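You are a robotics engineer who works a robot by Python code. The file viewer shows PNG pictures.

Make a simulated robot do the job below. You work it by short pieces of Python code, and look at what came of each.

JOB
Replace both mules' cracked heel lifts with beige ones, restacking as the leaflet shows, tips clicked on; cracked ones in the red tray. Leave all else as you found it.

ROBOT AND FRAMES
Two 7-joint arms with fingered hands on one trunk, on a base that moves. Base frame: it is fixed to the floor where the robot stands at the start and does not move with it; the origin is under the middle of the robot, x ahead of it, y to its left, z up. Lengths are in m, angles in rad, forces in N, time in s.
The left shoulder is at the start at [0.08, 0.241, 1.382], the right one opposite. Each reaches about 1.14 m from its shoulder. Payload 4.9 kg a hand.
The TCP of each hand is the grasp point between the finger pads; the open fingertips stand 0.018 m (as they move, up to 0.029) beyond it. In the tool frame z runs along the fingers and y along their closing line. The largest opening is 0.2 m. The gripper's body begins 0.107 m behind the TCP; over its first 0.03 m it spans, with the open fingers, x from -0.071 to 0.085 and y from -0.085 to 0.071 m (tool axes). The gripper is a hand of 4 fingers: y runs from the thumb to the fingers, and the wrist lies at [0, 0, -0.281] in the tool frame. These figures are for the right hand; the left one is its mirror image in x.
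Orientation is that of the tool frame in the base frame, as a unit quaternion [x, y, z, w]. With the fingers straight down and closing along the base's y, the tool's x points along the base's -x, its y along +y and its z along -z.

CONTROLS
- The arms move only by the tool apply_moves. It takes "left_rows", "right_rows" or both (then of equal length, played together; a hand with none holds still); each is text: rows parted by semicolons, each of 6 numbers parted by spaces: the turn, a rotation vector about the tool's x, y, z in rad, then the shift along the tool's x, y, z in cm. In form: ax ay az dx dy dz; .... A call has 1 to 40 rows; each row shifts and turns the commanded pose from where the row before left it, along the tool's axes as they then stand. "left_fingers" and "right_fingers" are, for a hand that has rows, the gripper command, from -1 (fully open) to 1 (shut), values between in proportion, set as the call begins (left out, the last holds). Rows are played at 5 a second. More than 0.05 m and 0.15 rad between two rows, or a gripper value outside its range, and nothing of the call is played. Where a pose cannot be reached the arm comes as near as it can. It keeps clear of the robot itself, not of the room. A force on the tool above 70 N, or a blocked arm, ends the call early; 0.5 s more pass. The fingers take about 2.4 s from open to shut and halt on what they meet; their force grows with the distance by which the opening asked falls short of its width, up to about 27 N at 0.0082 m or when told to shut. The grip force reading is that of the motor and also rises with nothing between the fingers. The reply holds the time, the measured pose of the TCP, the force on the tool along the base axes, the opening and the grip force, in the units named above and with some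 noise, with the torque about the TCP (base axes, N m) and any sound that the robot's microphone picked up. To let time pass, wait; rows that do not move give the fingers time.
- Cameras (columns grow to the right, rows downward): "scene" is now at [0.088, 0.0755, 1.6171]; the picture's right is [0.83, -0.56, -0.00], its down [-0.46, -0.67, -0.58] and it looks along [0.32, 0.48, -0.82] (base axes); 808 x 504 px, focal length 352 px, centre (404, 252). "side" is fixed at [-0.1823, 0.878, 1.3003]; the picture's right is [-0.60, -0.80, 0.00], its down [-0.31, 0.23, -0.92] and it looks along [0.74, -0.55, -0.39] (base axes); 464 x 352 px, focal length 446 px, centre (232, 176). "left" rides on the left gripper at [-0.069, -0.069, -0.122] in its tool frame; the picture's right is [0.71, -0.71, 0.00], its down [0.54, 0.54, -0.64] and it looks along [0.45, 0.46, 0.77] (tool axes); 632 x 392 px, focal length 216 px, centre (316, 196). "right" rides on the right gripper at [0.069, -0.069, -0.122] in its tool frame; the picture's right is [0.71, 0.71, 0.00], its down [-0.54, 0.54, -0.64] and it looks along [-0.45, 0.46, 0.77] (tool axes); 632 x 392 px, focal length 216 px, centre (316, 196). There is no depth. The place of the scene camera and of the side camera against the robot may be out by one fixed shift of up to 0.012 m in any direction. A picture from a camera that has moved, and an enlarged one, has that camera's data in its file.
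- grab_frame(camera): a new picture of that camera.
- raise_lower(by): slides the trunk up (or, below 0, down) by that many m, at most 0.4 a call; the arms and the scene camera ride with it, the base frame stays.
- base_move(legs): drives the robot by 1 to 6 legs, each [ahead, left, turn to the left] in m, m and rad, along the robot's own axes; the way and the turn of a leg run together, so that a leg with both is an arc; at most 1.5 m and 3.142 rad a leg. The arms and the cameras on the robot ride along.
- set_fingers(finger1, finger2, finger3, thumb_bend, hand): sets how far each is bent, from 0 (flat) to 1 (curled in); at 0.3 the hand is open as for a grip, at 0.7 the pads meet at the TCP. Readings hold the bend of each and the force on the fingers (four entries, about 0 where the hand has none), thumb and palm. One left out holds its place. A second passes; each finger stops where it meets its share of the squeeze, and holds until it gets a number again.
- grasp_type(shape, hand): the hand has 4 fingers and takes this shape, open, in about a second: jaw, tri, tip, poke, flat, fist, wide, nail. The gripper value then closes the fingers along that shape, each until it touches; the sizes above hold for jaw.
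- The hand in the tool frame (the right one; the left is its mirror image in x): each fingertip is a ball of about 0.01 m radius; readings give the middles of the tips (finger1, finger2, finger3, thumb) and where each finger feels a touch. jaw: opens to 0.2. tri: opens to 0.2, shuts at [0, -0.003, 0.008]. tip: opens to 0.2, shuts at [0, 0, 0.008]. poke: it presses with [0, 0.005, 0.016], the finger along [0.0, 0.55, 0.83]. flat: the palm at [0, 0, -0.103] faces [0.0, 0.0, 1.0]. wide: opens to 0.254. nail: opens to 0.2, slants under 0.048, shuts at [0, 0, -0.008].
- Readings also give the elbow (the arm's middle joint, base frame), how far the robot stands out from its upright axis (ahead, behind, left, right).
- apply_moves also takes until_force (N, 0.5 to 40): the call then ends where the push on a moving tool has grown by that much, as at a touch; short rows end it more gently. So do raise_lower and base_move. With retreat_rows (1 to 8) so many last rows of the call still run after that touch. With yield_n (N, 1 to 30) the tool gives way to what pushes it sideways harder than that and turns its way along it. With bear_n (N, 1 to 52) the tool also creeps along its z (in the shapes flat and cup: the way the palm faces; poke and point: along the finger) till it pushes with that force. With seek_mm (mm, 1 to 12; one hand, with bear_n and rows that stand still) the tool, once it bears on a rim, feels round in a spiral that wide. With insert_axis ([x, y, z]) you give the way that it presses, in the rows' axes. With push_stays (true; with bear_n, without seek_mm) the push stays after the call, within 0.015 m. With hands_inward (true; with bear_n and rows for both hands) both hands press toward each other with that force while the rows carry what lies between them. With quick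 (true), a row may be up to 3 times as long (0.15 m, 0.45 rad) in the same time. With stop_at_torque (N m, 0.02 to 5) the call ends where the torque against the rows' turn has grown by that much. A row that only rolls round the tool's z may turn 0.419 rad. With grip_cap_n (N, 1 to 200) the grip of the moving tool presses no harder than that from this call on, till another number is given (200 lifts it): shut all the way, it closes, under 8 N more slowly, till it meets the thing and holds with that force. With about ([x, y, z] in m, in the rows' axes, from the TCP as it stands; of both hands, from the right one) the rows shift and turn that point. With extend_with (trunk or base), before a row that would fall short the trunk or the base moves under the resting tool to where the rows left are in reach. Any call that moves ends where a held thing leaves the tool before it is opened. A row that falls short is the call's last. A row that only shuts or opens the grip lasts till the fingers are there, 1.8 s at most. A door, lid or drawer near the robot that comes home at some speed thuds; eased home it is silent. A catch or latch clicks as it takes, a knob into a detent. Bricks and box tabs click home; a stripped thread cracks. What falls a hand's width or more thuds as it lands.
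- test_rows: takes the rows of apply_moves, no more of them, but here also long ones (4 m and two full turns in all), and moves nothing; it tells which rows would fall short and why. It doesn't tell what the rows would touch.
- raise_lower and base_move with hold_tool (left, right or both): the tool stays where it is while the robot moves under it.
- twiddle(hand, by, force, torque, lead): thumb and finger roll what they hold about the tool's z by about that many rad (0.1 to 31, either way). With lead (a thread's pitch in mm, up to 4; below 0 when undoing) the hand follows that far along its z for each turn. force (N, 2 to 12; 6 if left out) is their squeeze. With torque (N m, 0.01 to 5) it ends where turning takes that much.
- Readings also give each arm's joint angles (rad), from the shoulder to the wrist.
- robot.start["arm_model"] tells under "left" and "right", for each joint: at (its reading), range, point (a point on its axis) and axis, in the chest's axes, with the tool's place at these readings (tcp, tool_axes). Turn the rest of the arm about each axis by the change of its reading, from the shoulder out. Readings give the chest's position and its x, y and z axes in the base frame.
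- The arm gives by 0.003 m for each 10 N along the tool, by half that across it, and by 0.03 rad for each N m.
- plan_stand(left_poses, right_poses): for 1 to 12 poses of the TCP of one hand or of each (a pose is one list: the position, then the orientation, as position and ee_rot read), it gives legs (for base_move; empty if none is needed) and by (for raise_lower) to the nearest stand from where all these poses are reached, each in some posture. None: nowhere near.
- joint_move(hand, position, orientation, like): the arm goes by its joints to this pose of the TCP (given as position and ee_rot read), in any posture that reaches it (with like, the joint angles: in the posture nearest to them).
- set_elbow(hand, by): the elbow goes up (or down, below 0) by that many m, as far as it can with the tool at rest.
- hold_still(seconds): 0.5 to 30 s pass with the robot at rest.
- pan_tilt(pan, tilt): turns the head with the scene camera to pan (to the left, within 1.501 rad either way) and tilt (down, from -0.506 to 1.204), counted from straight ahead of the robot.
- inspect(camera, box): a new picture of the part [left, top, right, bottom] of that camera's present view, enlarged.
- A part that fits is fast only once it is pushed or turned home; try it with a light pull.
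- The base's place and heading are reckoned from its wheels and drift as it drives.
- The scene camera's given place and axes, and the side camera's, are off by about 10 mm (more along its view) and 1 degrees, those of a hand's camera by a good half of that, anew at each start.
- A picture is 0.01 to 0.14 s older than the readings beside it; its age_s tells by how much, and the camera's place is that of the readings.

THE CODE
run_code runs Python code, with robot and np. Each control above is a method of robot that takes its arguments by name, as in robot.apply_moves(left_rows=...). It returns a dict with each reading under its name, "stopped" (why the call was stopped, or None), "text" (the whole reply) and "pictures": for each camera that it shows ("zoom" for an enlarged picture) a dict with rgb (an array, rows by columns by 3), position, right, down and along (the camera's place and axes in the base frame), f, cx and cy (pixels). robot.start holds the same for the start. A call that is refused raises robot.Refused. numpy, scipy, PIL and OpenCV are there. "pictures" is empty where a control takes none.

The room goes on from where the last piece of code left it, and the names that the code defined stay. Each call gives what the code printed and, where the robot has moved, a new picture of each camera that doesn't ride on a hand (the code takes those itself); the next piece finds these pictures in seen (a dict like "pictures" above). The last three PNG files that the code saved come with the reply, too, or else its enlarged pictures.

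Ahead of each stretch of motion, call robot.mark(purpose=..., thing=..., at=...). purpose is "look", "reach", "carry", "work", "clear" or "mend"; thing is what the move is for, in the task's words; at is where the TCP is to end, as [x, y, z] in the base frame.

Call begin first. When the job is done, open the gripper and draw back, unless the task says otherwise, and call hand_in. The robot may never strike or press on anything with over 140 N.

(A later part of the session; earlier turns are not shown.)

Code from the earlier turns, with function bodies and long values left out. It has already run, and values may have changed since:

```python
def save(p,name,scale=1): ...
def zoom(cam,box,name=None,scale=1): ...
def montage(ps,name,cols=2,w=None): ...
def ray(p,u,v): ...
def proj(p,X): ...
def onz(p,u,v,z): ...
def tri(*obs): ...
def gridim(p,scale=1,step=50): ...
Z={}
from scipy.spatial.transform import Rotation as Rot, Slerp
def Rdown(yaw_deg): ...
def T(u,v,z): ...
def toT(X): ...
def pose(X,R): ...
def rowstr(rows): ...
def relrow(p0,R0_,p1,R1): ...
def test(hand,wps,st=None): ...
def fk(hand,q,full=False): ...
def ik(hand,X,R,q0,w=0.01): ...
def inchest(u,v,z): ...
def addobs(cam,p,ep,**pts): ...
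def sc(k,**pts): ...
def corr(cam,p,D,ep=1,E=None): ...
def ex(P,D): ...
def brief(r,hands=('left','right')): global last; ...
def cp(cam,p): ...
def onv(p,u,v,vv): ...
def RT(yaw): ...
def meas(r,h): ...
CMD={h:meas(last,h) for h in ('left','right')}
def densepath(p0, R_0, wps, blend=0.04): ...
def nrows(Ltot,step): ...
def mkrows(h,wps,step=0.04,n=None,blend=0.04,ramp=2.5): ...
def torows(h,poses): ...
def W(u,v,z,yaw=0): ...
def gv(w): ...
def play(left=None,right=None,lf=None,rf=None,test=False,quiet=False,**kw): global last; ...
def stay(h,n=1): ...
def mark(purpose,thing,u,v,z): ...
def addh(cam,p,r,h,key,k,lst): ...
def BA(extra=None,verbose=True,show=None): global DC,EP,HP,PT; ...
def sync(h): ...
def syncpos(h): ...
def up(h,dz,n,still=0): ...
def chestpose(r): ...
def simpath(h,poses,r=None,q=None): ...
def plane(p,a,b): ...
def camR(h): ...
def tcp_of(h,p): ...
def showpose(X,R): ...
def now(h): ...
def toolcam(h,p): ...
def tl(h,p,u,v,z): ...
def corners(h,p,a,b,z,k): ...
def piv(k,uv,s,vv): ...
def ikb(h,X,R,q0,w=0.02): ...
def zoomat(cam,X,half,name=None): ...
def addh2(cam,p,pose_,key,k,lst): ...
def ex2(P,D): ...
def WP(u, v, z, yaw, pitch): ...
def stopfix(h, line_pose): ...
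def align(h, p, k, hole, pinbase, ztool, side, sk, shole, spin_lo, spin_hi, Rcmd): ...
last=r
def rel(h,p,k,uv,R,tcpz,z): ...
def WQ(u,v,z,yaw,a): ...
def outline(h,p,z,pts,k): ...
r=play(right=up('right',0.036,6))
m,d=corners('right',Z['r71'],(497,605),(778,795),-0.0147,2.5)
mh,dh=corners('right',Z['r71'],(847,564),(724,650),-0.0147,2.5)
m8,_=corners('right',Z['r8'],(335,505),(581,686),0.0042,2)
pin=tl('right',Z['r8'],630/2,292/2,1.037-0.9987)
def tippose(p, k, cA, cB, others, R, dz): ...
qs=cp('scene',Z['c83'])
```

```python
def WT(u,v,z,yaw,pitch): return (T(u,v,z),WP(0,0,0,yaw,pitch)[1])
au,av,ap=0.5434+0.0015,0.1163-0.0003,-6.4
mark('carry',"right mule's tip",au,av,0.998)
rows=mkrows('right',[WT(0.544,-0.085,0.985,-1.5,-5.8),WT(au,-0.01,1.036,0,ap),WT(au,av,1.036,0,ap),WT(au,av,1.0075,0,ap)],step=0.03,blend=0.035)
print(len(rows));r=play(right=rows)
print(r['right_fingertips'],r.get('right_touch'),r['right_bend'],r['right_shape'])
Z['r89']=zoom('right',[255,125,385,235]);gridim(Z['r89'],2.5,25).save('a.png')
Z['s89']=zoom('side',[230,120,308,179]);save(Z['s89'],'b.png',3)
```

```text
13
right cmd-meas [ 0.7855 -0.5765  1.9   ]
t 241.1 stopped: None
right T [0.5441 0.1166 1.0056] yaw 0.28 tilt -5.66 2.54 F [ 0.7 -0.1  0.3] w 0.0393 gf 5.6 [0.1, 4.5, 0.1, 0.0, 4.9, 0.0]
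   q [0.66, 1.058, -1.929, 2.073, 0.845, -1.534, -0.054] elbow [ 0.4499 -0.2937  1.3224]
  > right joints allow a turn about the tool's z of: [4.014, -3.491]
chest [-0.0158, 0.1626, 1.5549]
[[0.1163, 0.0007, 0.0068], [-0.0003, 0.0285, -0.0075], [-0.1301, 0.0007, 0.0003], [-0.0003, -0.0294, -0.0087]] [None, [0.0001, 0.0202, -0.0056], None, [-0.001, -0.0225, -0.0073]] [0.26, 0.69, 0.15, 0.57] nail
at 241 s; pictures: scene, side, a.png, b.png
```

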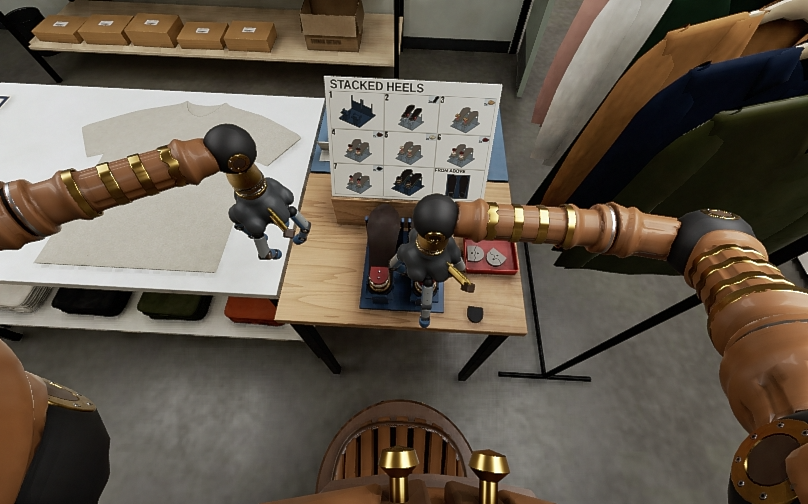

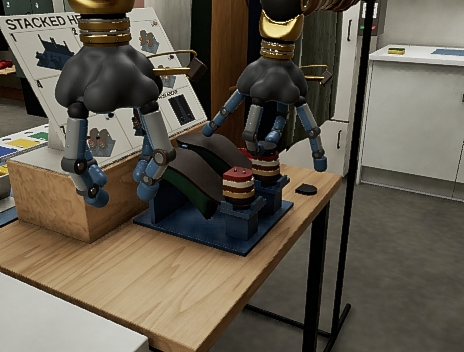

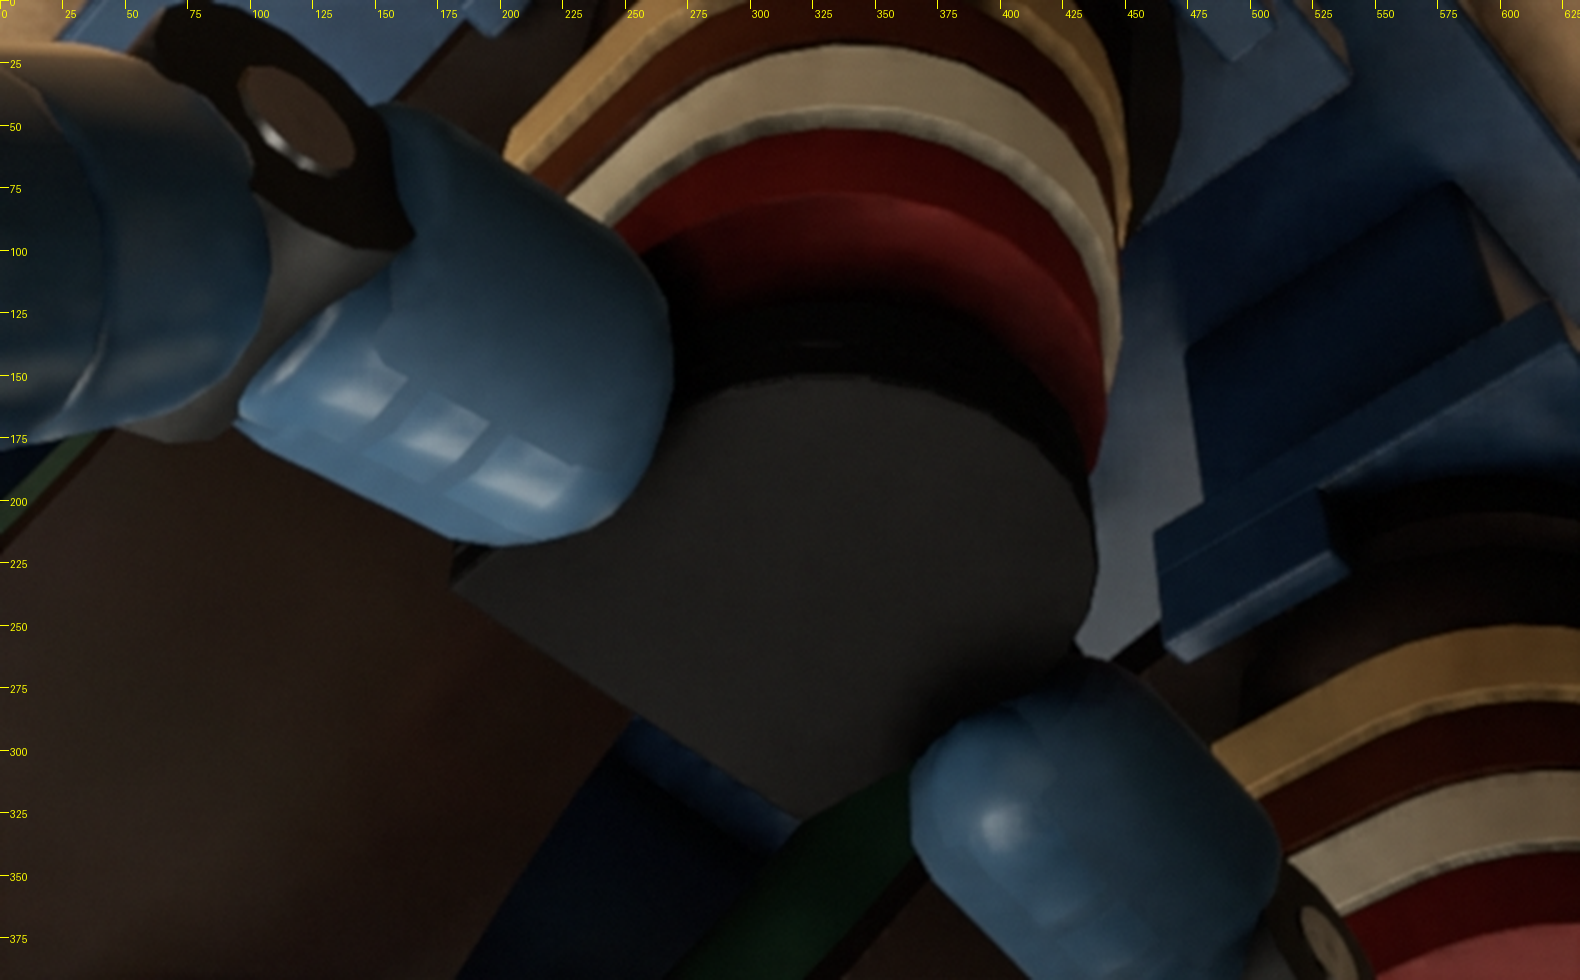

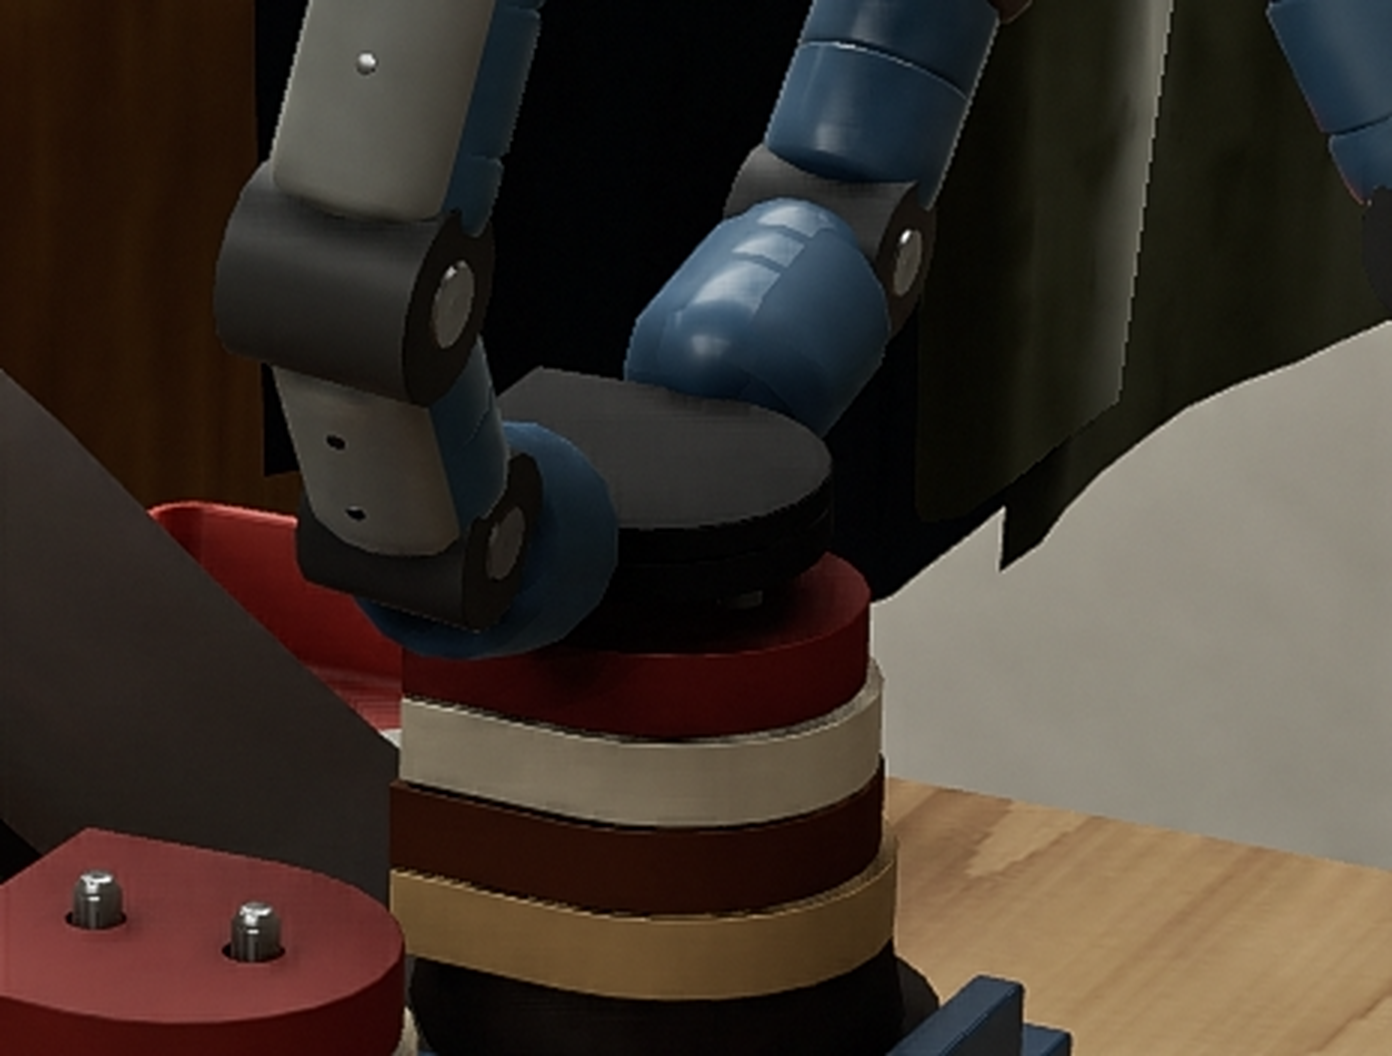

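```python
def circ(P):
    P=np.array(P)[:,:2];A=np.c_[2*P,np.ones(len(P))];s=np.linalg.lstsq(A,(P**2).sum(1),rcond=None)[0];return s[:2],np.sqrt(s[2]+s[:2]@s[:2])
def circR(P,R0_):
    from scipy.optimize import least_squares
    P=np.array(P)[:,:2];c0,_=circ(P);f=least_squares(lambda c:np.linalg.norm(P-c,axis=1)-R0_,c0);return f.x
Rm=Rot.from_quat(last['right_ee_rot'])
red=[(700,252),(760,212),(850,192),(940,207),(1020,260),(1080,335),(1104,400)]
tipp=[(700,415),(760,385),(830,374),(920,385),(1000,418),(1065,478),(1097,560),(1078,635)]
for dz in (-0.0094,-0.0114,-0.0134):
    P=[rel('right',Z['r89'],2.5,uv,Rm,0,dz)*1000 for uv in red];print('red',dz,circ(P),circR(P,22.0))
P=[rel('right',Z['r89'],2.5,uv,Rm,0,0.0063)*1000 for uv in tipp];print('tip',circ(P),circR(P,20.8))
tippose(Z['r89'],2.5,(451,587),(800,822),[],Rm,0.0063)
# seated reference
R7=RT(0)
P=[rel('right',Z['r7'],2,uv,R7,0,-0.0042)*1000 for uv in [(550,285),(610,258),(680,250),(775,268),(870,335),(891,420),(878,490)]];print('ref tip',circ(P),circR(P,20.8))
P=[rel('right',Z['r71'],2.5,uv,R7,0,0.0147)*1000 for uv in [(640,470),(700,443),(790,431),(880,445),(960,492),(1003,575),(985,655)]];print('ref red',circ(P),circR(P,22.0),'holes mid (u,v) 1.74,0.38; flat 22.94')
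save(Z['s4'],'a.png',2)
im=Z['s89']['rgb'].astype(float);from PIL import Image
Image.fromarray(np.clip(255*(im/255)**0.5,0,255).astype(np.uint8)).resize((1392,1056),Image.LANCZOS).save('b.png')
im=Z['r89']['rgb'].astype(float)
Image.fromarray(np.clip(255*(im/255)**0.5,0,255).astype(np.uint8)).resize((1580,980),Image.LANCZOS).save('c.png')
```

```text
red -0.0094 (array([-10.1759,  -3.3254]), np.float64(19.285951628038273)) [-7.0633 -1.9856]
red -0.0114 (array([-9.0626, -2.2393]), np.float64(19.592156793780145)) [-6.2935 -1.0475]
red -0.0134 (array([-7.9494, -1.1533]), np.float64(19.89836195952213)) [-5.5251 -0.1104]
tip (array([-6.9323, -0.0752]), np.float64(19.06610470965373)) [-4.7673  0.384 ]
[[ 18.2 -20.    6.3]
 [ 17.1  19.2   6.3]]
len 39.16 edge ang (cw +) -1.62 mid [17.67 -0.4   6.3 ]
ref tip (array([-1.9053,  3.7948]), np.float64(21.00283450849468)) [-2.1658  3.7495]
ref red (array([1.7412, 0.4601]), np.float64(22.87700783617471)) [0.6428 0.2223] holes mid (u,v) 1.74,0.38; flat 22.94
at 241 s; pictures: a.png, b.png, c.png
```

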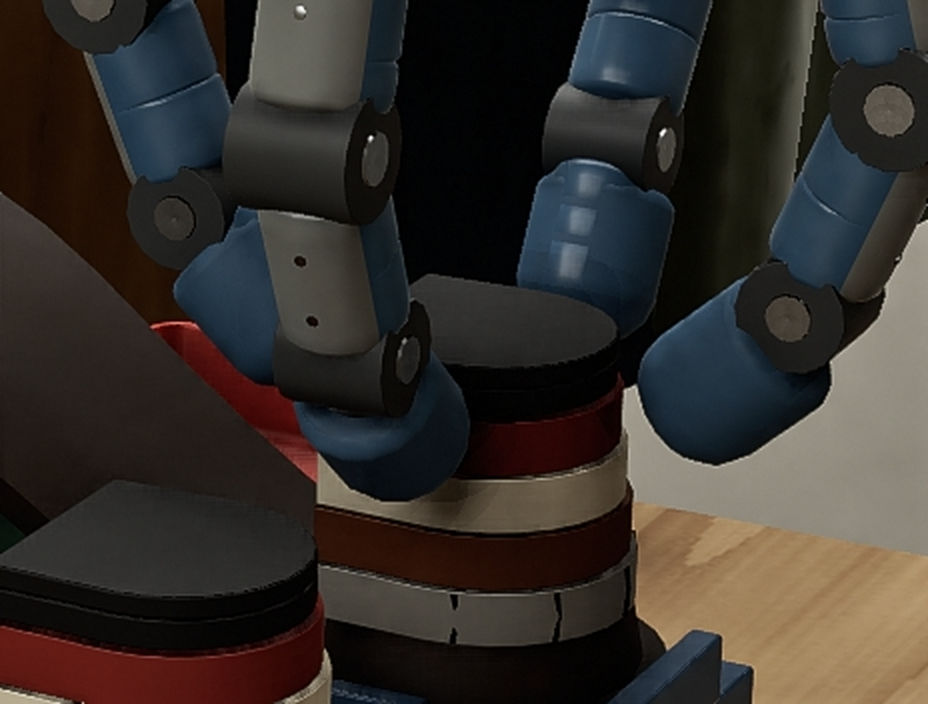

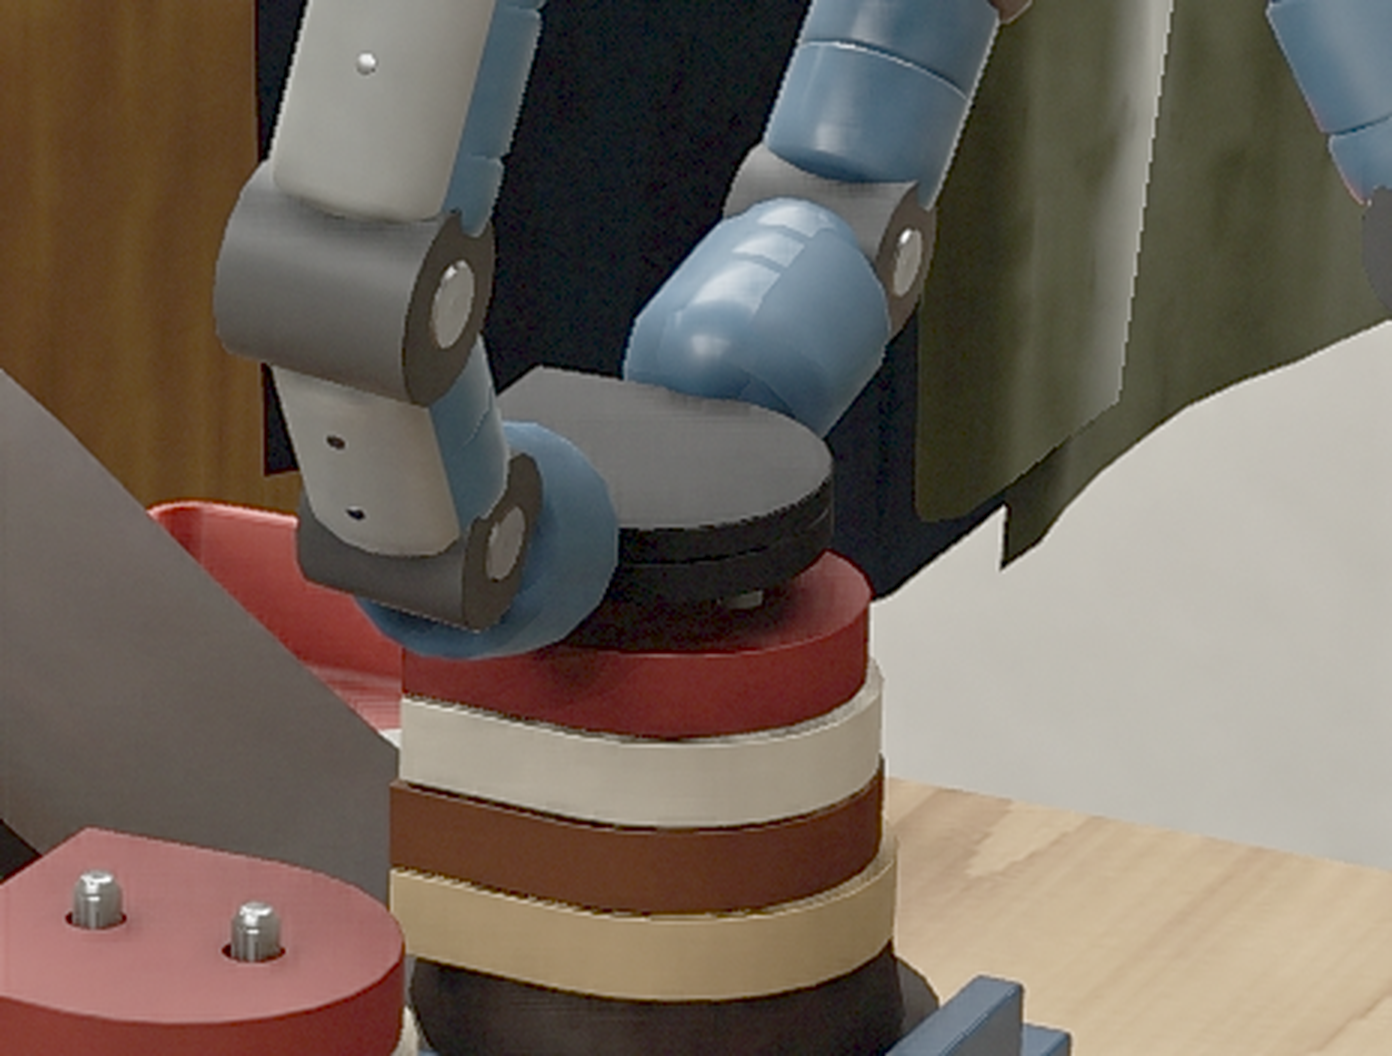

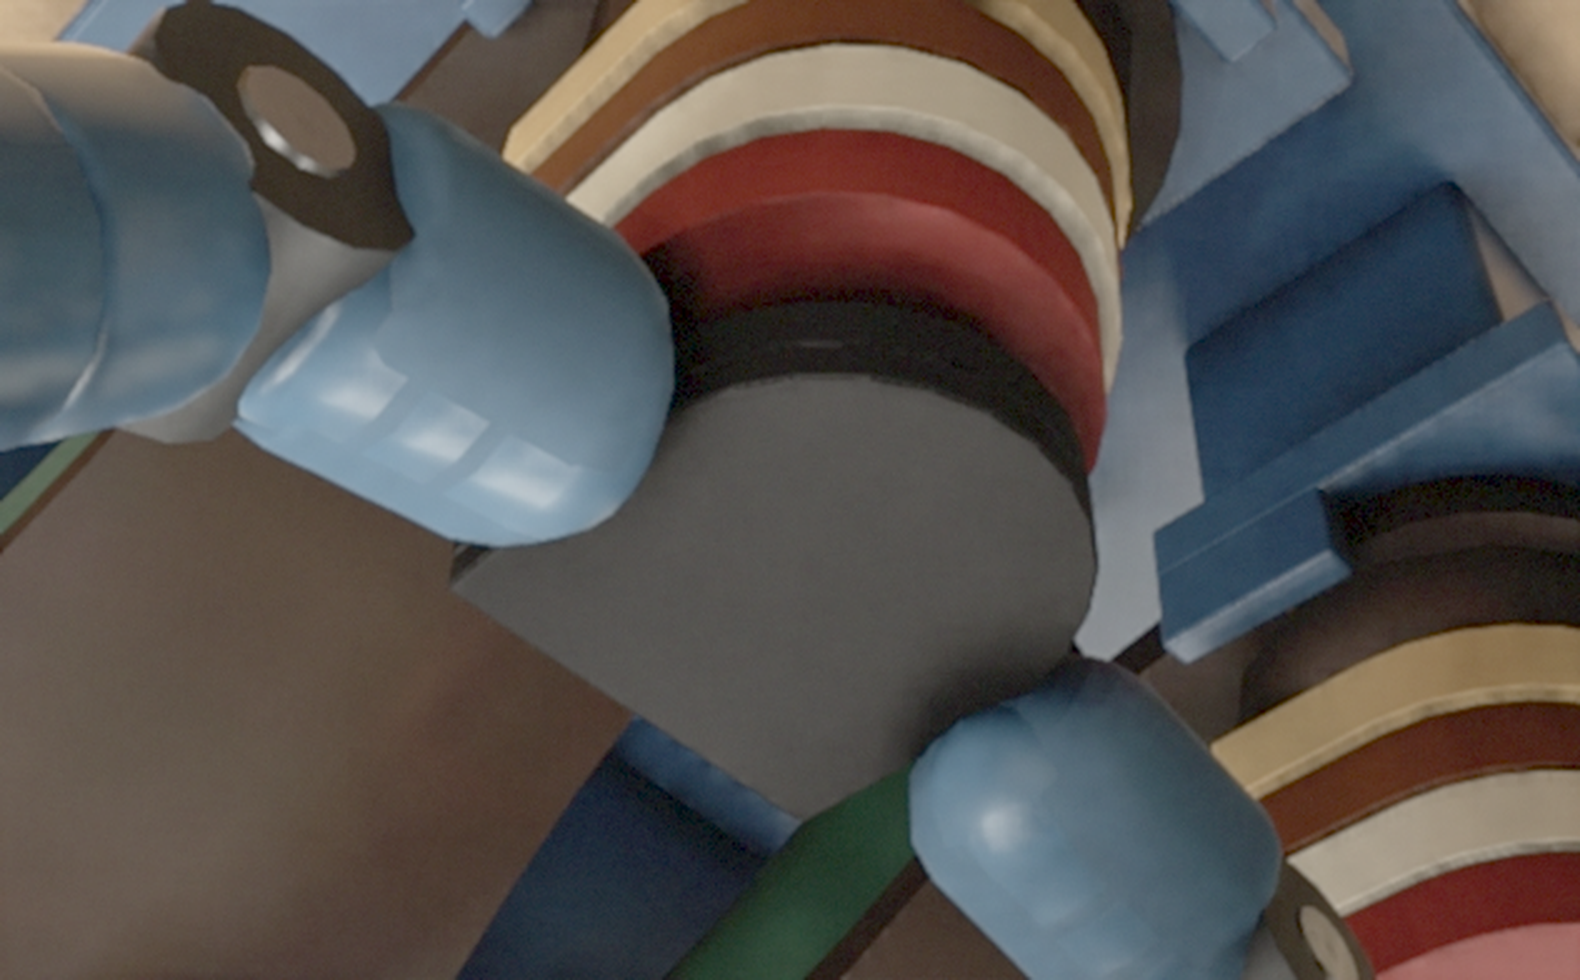

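```python
def sideoff(pref,ref,pnow,cur,zref,znow):
    # offset across the side camera's ray between a point of the seated tip and the same point now
    a=onz(cp('side',pref),ref[0],ref[1],zref);o,d=ray(cp('side',pnow),cur[0],cur[1]);h=np.array([d[0],d[1],0]);h/=np.linalg.norm(h);n=np.array([h[1],-h[0],0])
    dz=((a-o)@h)*d[2]/np.linalg.norm(d[:2])+o[2]-a[2]
    print('n(u,v)',toT(n)[:2].round(3),'offset along n mm %.2f'%((o-a)@n*1000),'height over seat %.1f'%(dz*1000));return toT(n)[:2],(o-a)@n
sideoff(Z['s4'],(309,165),Z['s89'],(833/3,465/3),1.0035,0);sideoff(Z['s4'],(214,137.5),Z['s89'],(545/3,367/3),1.0035,0)
au2,av2=au-0.0028,av-0.0023
tgt=WT(au2,av2,0.9965,0,ap)
rows=[WT(au-0.0018,av-0.0015,1.007,0,ap),WT(au2,av2,1.0062,0,ap),WT(au2,av2,1.0052,0,ap)]
r=play(right=rows)
Z['r90']=zoom('right',[255,125,385,235]);Z['s90']=zoom('side',[230,120,308,179])
def gam(p,name,k,g=0.5):
    im=p['rgb'].astype(float);h,w=im.shape[:2]
    Image.fromarray(np.clip(255*(im/255)**g,0,255).astype(np.uint8)).resize((int(w*k),int(h*k)),Image.LANCZOS).save(name)
gam(Z['r90'],'a.png',2.5);gam(Z['s90'],'b.png',3)
```

```text
n(u,v) [-0.923 -0.384] offset along n mm -3.48 height over seat 5.4
n(u,v) [-0.908 -0.419] offset along n mm -2.89 height over seat 7.2
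right cmd-meas [ 1.3069 -1.8676  2.    ]
t 241.9 stopped: None
right T [0.5408 0.1156 1.0032] yaw 0.29 tilt -5.64 2.66 F [0.  0.  0.6] w 0.0393 gf 6.3 [0.1, 4.5, 0.1, 0.0, 4.8, 0.0]
   q [0.668, 1.056, -1.937, 2.08, 0.838, -1.532, -0.051] elbow [ 0.4459 -0.2947  1.3224]
  > right joints allow a turn about the tool's z of: [4.014, -3.491]
chest [-0.0159, 0.1628, 1.5549]
at 242 s; pictures: scene, side, a.png, b.png
```

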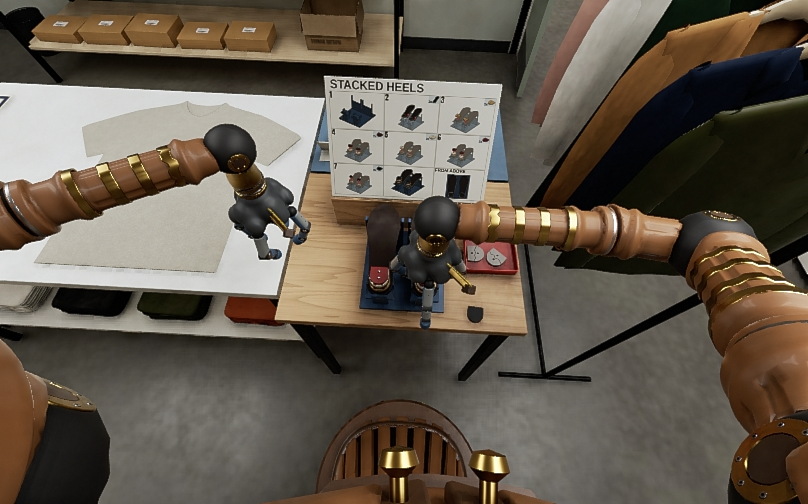

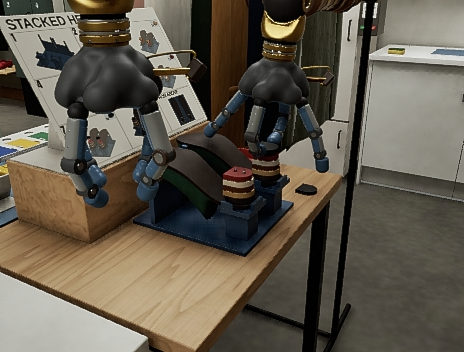

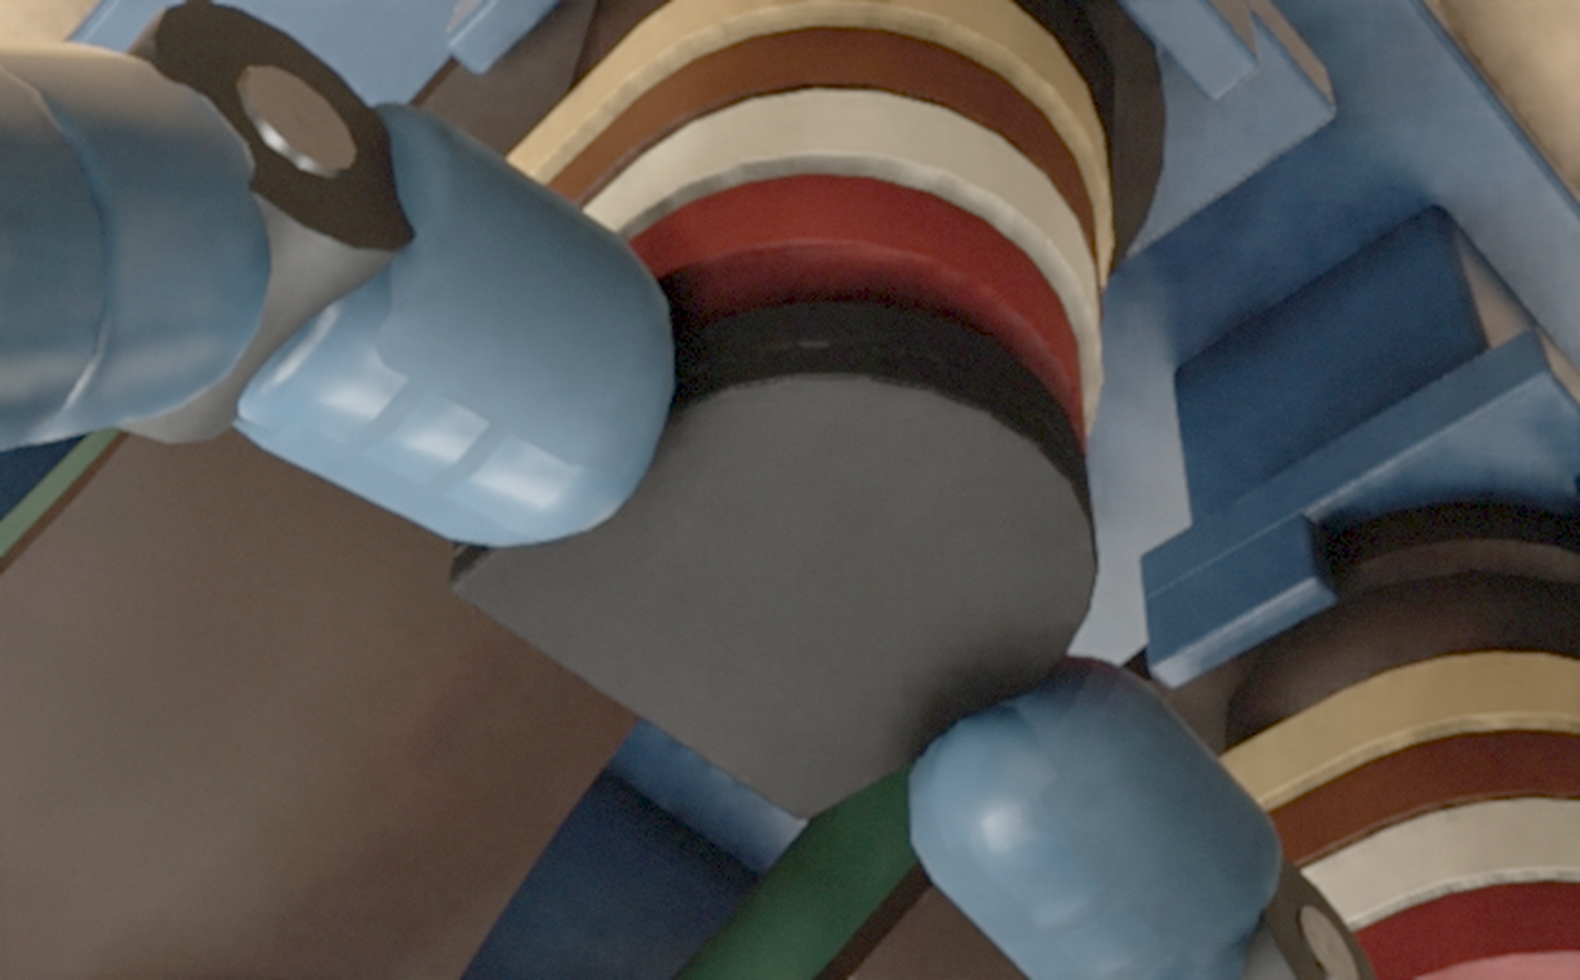

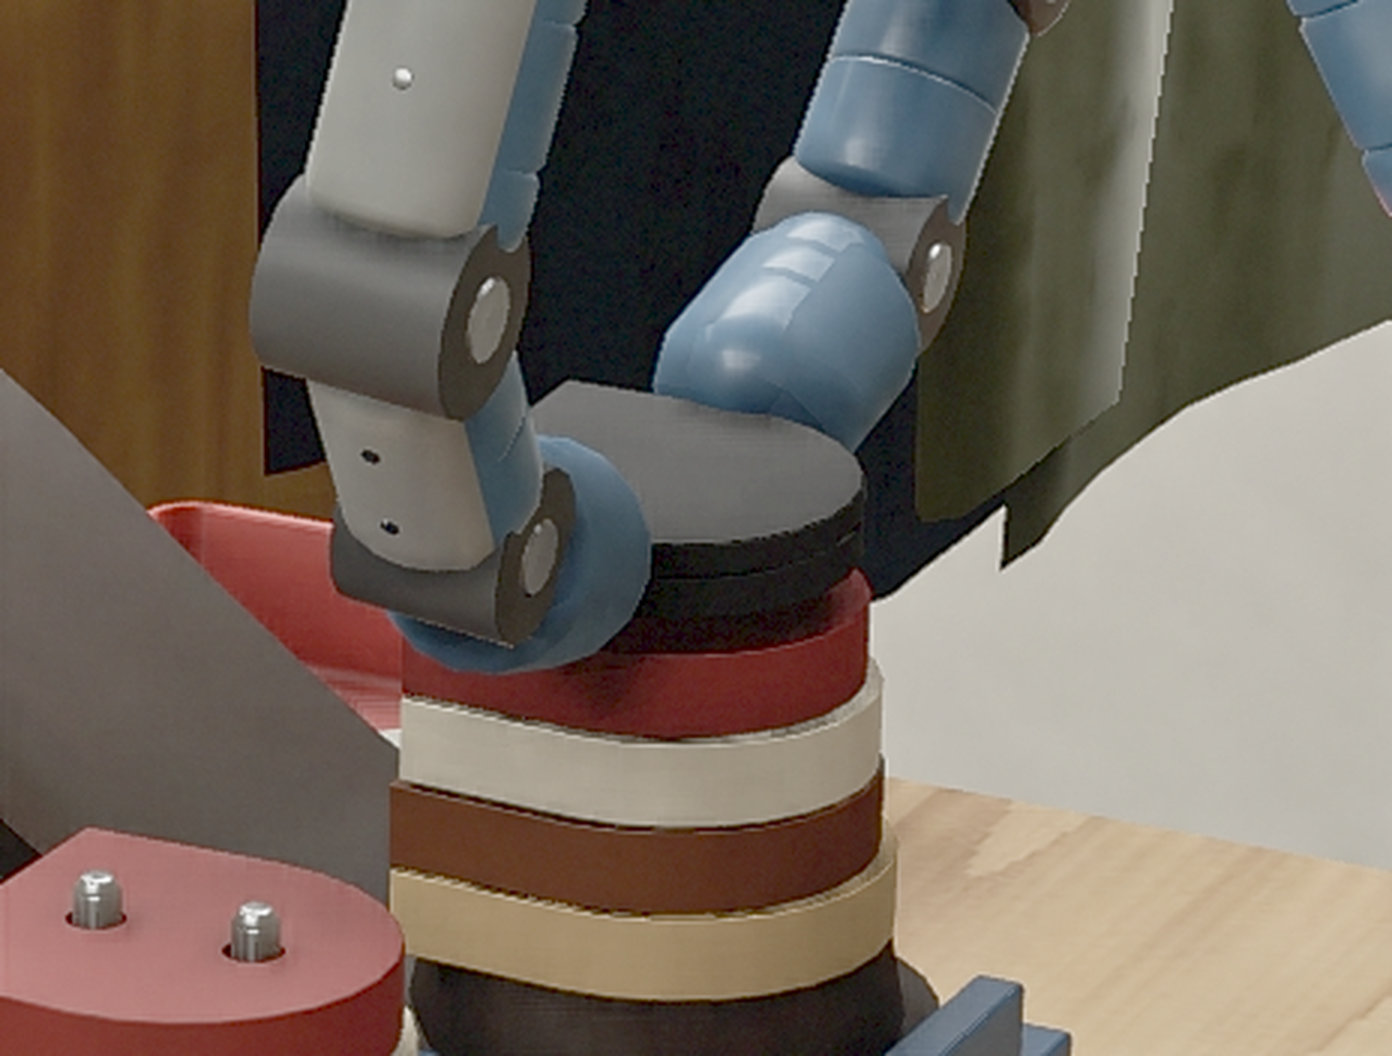

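```python
sideoff(Z['s4'],(309,165),Z['s90'],(865/3,480/3),1.0035,0);sideoff(Z['s4'],(214,137.5),Z['s90'],(570/3,380/3),1.0035,0)
Rm=Rot.from_quat(last['right_ee_rot'])
def azim(p,k,uv,R):
    o,d=ray(toolcam('right',p),uv[0]/k,uv[1]/k);d=toT(R.apply(d));return np.degrees(np.arctan2(d[1],d[0]))
def tang(p,k,pts,R): return max(azim(p,k,uv,R) for uv in pts)
print('now  tip',[round(azim(Z['r90'],2.5,uv,Rm),2) for uv in [(1092,520),(1097,565),(1090,605)]],'red',[round(azim(Z['r90'],2.5,uv,Rm),2) for uv in [(1078,380),(1086,440)]],'cream',[round(azim(Z['r90'],2.5,uv,Rm),2) for uv in [(1101,330),(1100,385)]],'beige',[round(azim(Z['r90'],2.5,uv,Rm),2) for uv in [(1108,170),(1114,240)]])
print('prev tip',[round(azim(Z['r89'],2.5,uv,Rm),2) for uv in [(1092,520),(1097,565),(1090,605)]],'red',[round(azim(Z['r89'],2.5,uv,Rm),2) for uv in [(1104,400),(1100,440)]])
print('r7 tip',[round(azim(Z['r7'],2,uv,RT(0)),2) for uv in [(886,370),(891,420),(887,460)]],'red',[round(azim(Z['r7'],2,uv,RT(0)),2) for uv in [(886,335)]])
print('r12 tip',[round(azim(Z['r12'],2,uv,RT(0)),2) for uv in [(879,370),(882,405),(877,450)]],'red',[round(azim(Z['r12'],2,uv,RT(0)),2) for uv in [(880,335)]])
red=[(690,287),(760,250),(830,241),(920,258),(1000,305),(1060,375),(1084,440)]
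for dz in (-0.008,-0.009,-0.010):
    P=[rel('right',Z['r90'],2.5,uv,Rm,0,dz)*1000 for uv in red];print('red',dz,circR(P,22.0))
P=[rel('right',Z['r90'],2.5,uv,Rm,0,0.0063)*1000 for uv in tipp];print('tip',circR(P,20.8))
tippose(Z['r90'],2.5,(451,587),(806,820),[],Rm,0.0063)
gam(Z['r12'],'a.png',2.5);gam(Z['r11'],'b.png',2.5)
```

```text
n(u,v) [-0.925 -0.38 ] offset along n mm 0.12 height over seat 3.8
n(u,v) [-0.909 -0.416] offset along n mm -0.00 height over seat 5.6
now  tip [np.float64(55.01), np.float64(55.08), np.float64(54.66)] red [np.float64(54.84), np.float64(55.0)] cream [np.float64(56.12), np.float64(55.85)] beige [np.float64(57.25), np.float64(57.18)]
prev tip [np.float64(55.01), np.float64(55.08), np.float64(54.66)] red [np.float64(55.97), np.float64(55.64)]
r7 tip [np.float64(61.11), np.float64(60.79), np.float64(60.15)] red [np.float64(61.54)]
r12 tip [np.float64(60.73), np.float64(60.49), np.float64(59.75)] red [np.float64(61.21)]
red -0.008 [-3.8043 -0.779 ]
red -0.009 [-3.3873 -0.2849]
red -0.01 [-2.9706  0.2091]
tip [-4.784   0.3519]
[[ 18.2 -20.    6.3]
 [ 16.5  19.3   6.3]]
len 39.38 edge ang (cw +) -2.40 mid [17.37 -0.33  6.3 ]
at 242 s; pictures: a.png, b.png
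```

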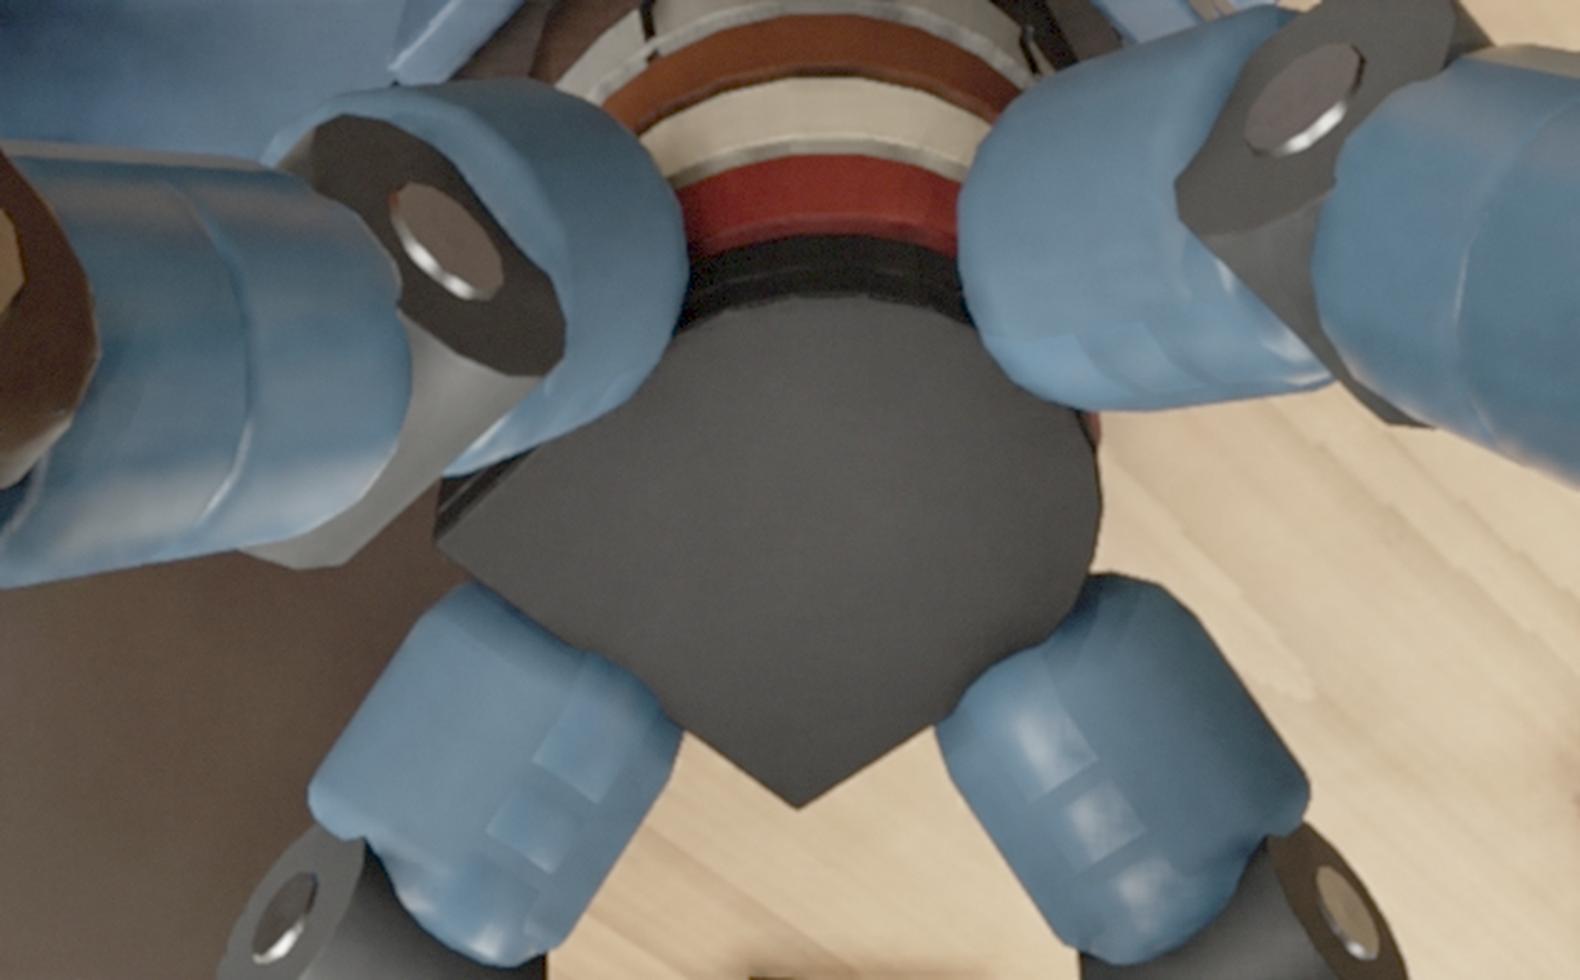

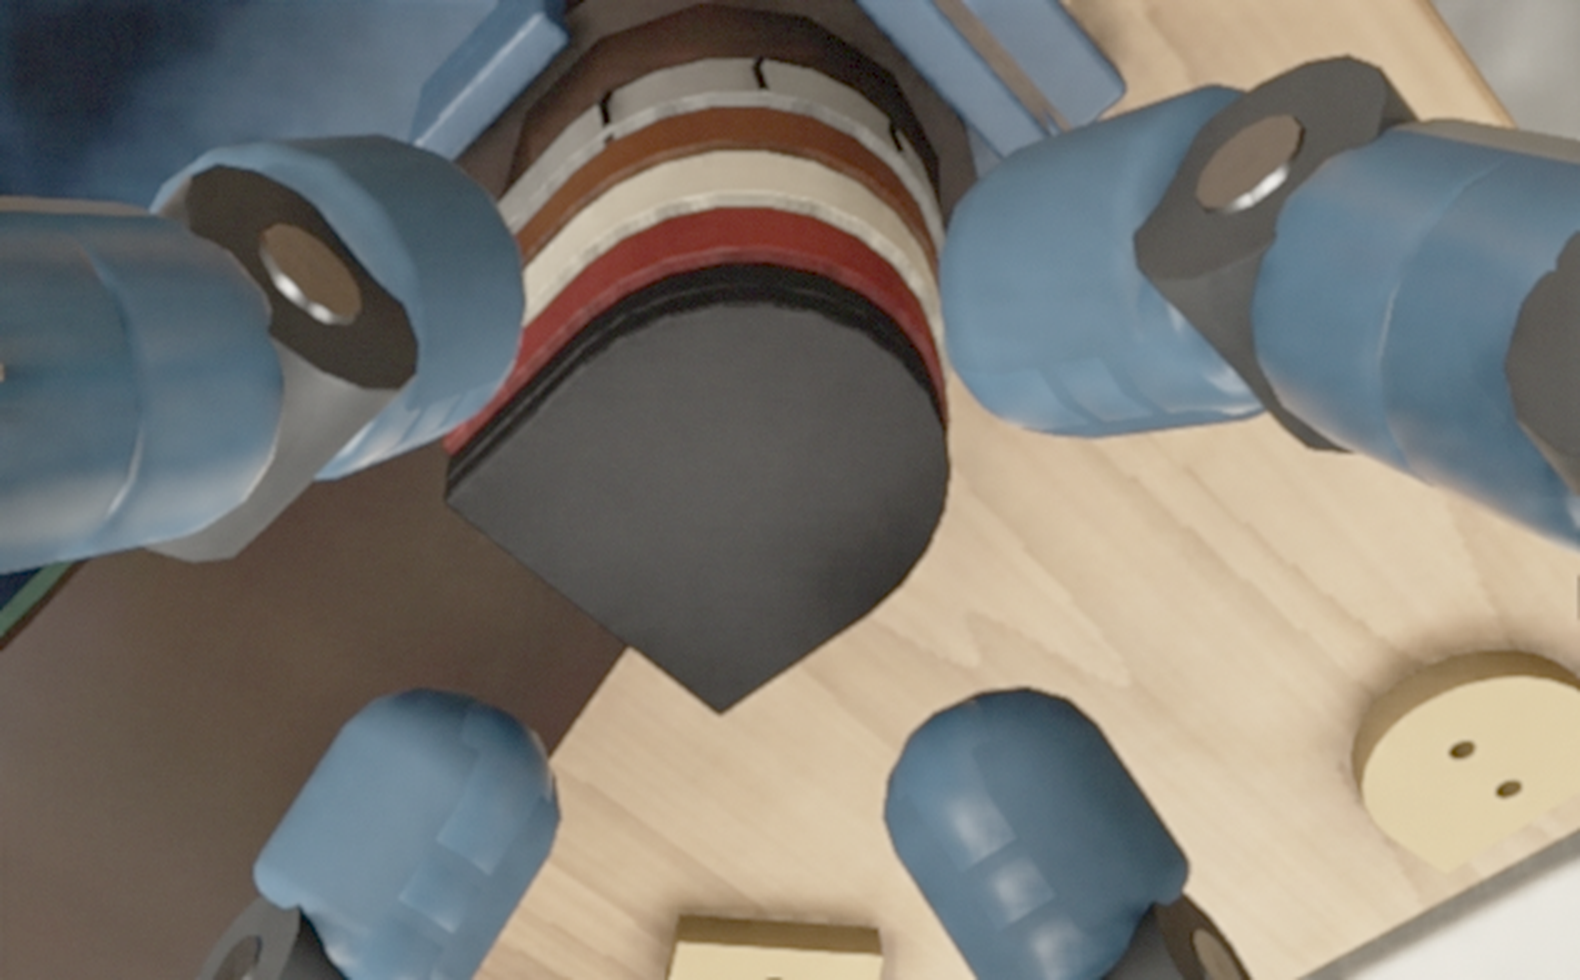

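```python
au3,av3=au2+0.0003,av2-0.0008
tgt=WT(au3,av3,0.996,0,-6.1)
rows=[WT(au3,av3,z,0,-6.1) for z in (1.0042,1.003,1.0018,1.0006,0.9994,0.9982,0.997,0.996)]
r=play(right=rows,until_force=5)
if r['stopped']: stopfix('right',tgt)
print(r['right_fingertips'],r.get('right_touch'))
Z['r91']=zoom('right',[255,125,385,235]);Z['s91']=zoom('side',[230,120,308,179])
gam(Z['r91'],'a.png',2.5);gam(Z['s91'],'b.png',3)
```

```text
right cmd-meas [0. 0. 0.]
t 244.3 stopped: stopped in row 8 (right hand): the force on the tool changed by as much as was asked; the commanded pose now lies on the row's line, as far along as the tool got
right T [0.5423 0.1139 0.9986] yaw 0.29 tilt -5.64 2.66 F [-1.8 -0.2  1.8] w 0.0393 gf 5.6 [0.1, 5.5, 0.0, 0.0, 5.9, 0.1]
   q [0.67, 1.052, -1.943, 2.07, 0.831, -1.524, -0.058] elbow [ 0.4497 -0.296   1.3181]
  > right joints allow a turn about the tool's z of: [4.014, -3.491]
  > heard: snap
  > stopped in row 8 (right hand): the force on the tool changed by as much as was asked; the commanded pose now lies on the row's line, as far along as the tool got
chest [-0.0163, 0.1626, 1.5549]
[[0.1163, 0.0007, 0.0068], [-0.0005, 0.0275, -0.0084], [-0.1301, 0.0007, 0.0003], [0.0, -0.0298, -0.0078]] [None, [0.0003, 0.0203, -0.0072], None, [-0.0001, -0.0231, -0.007]]
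at 244 s; pictures: scene, side, a.png, b.png
```

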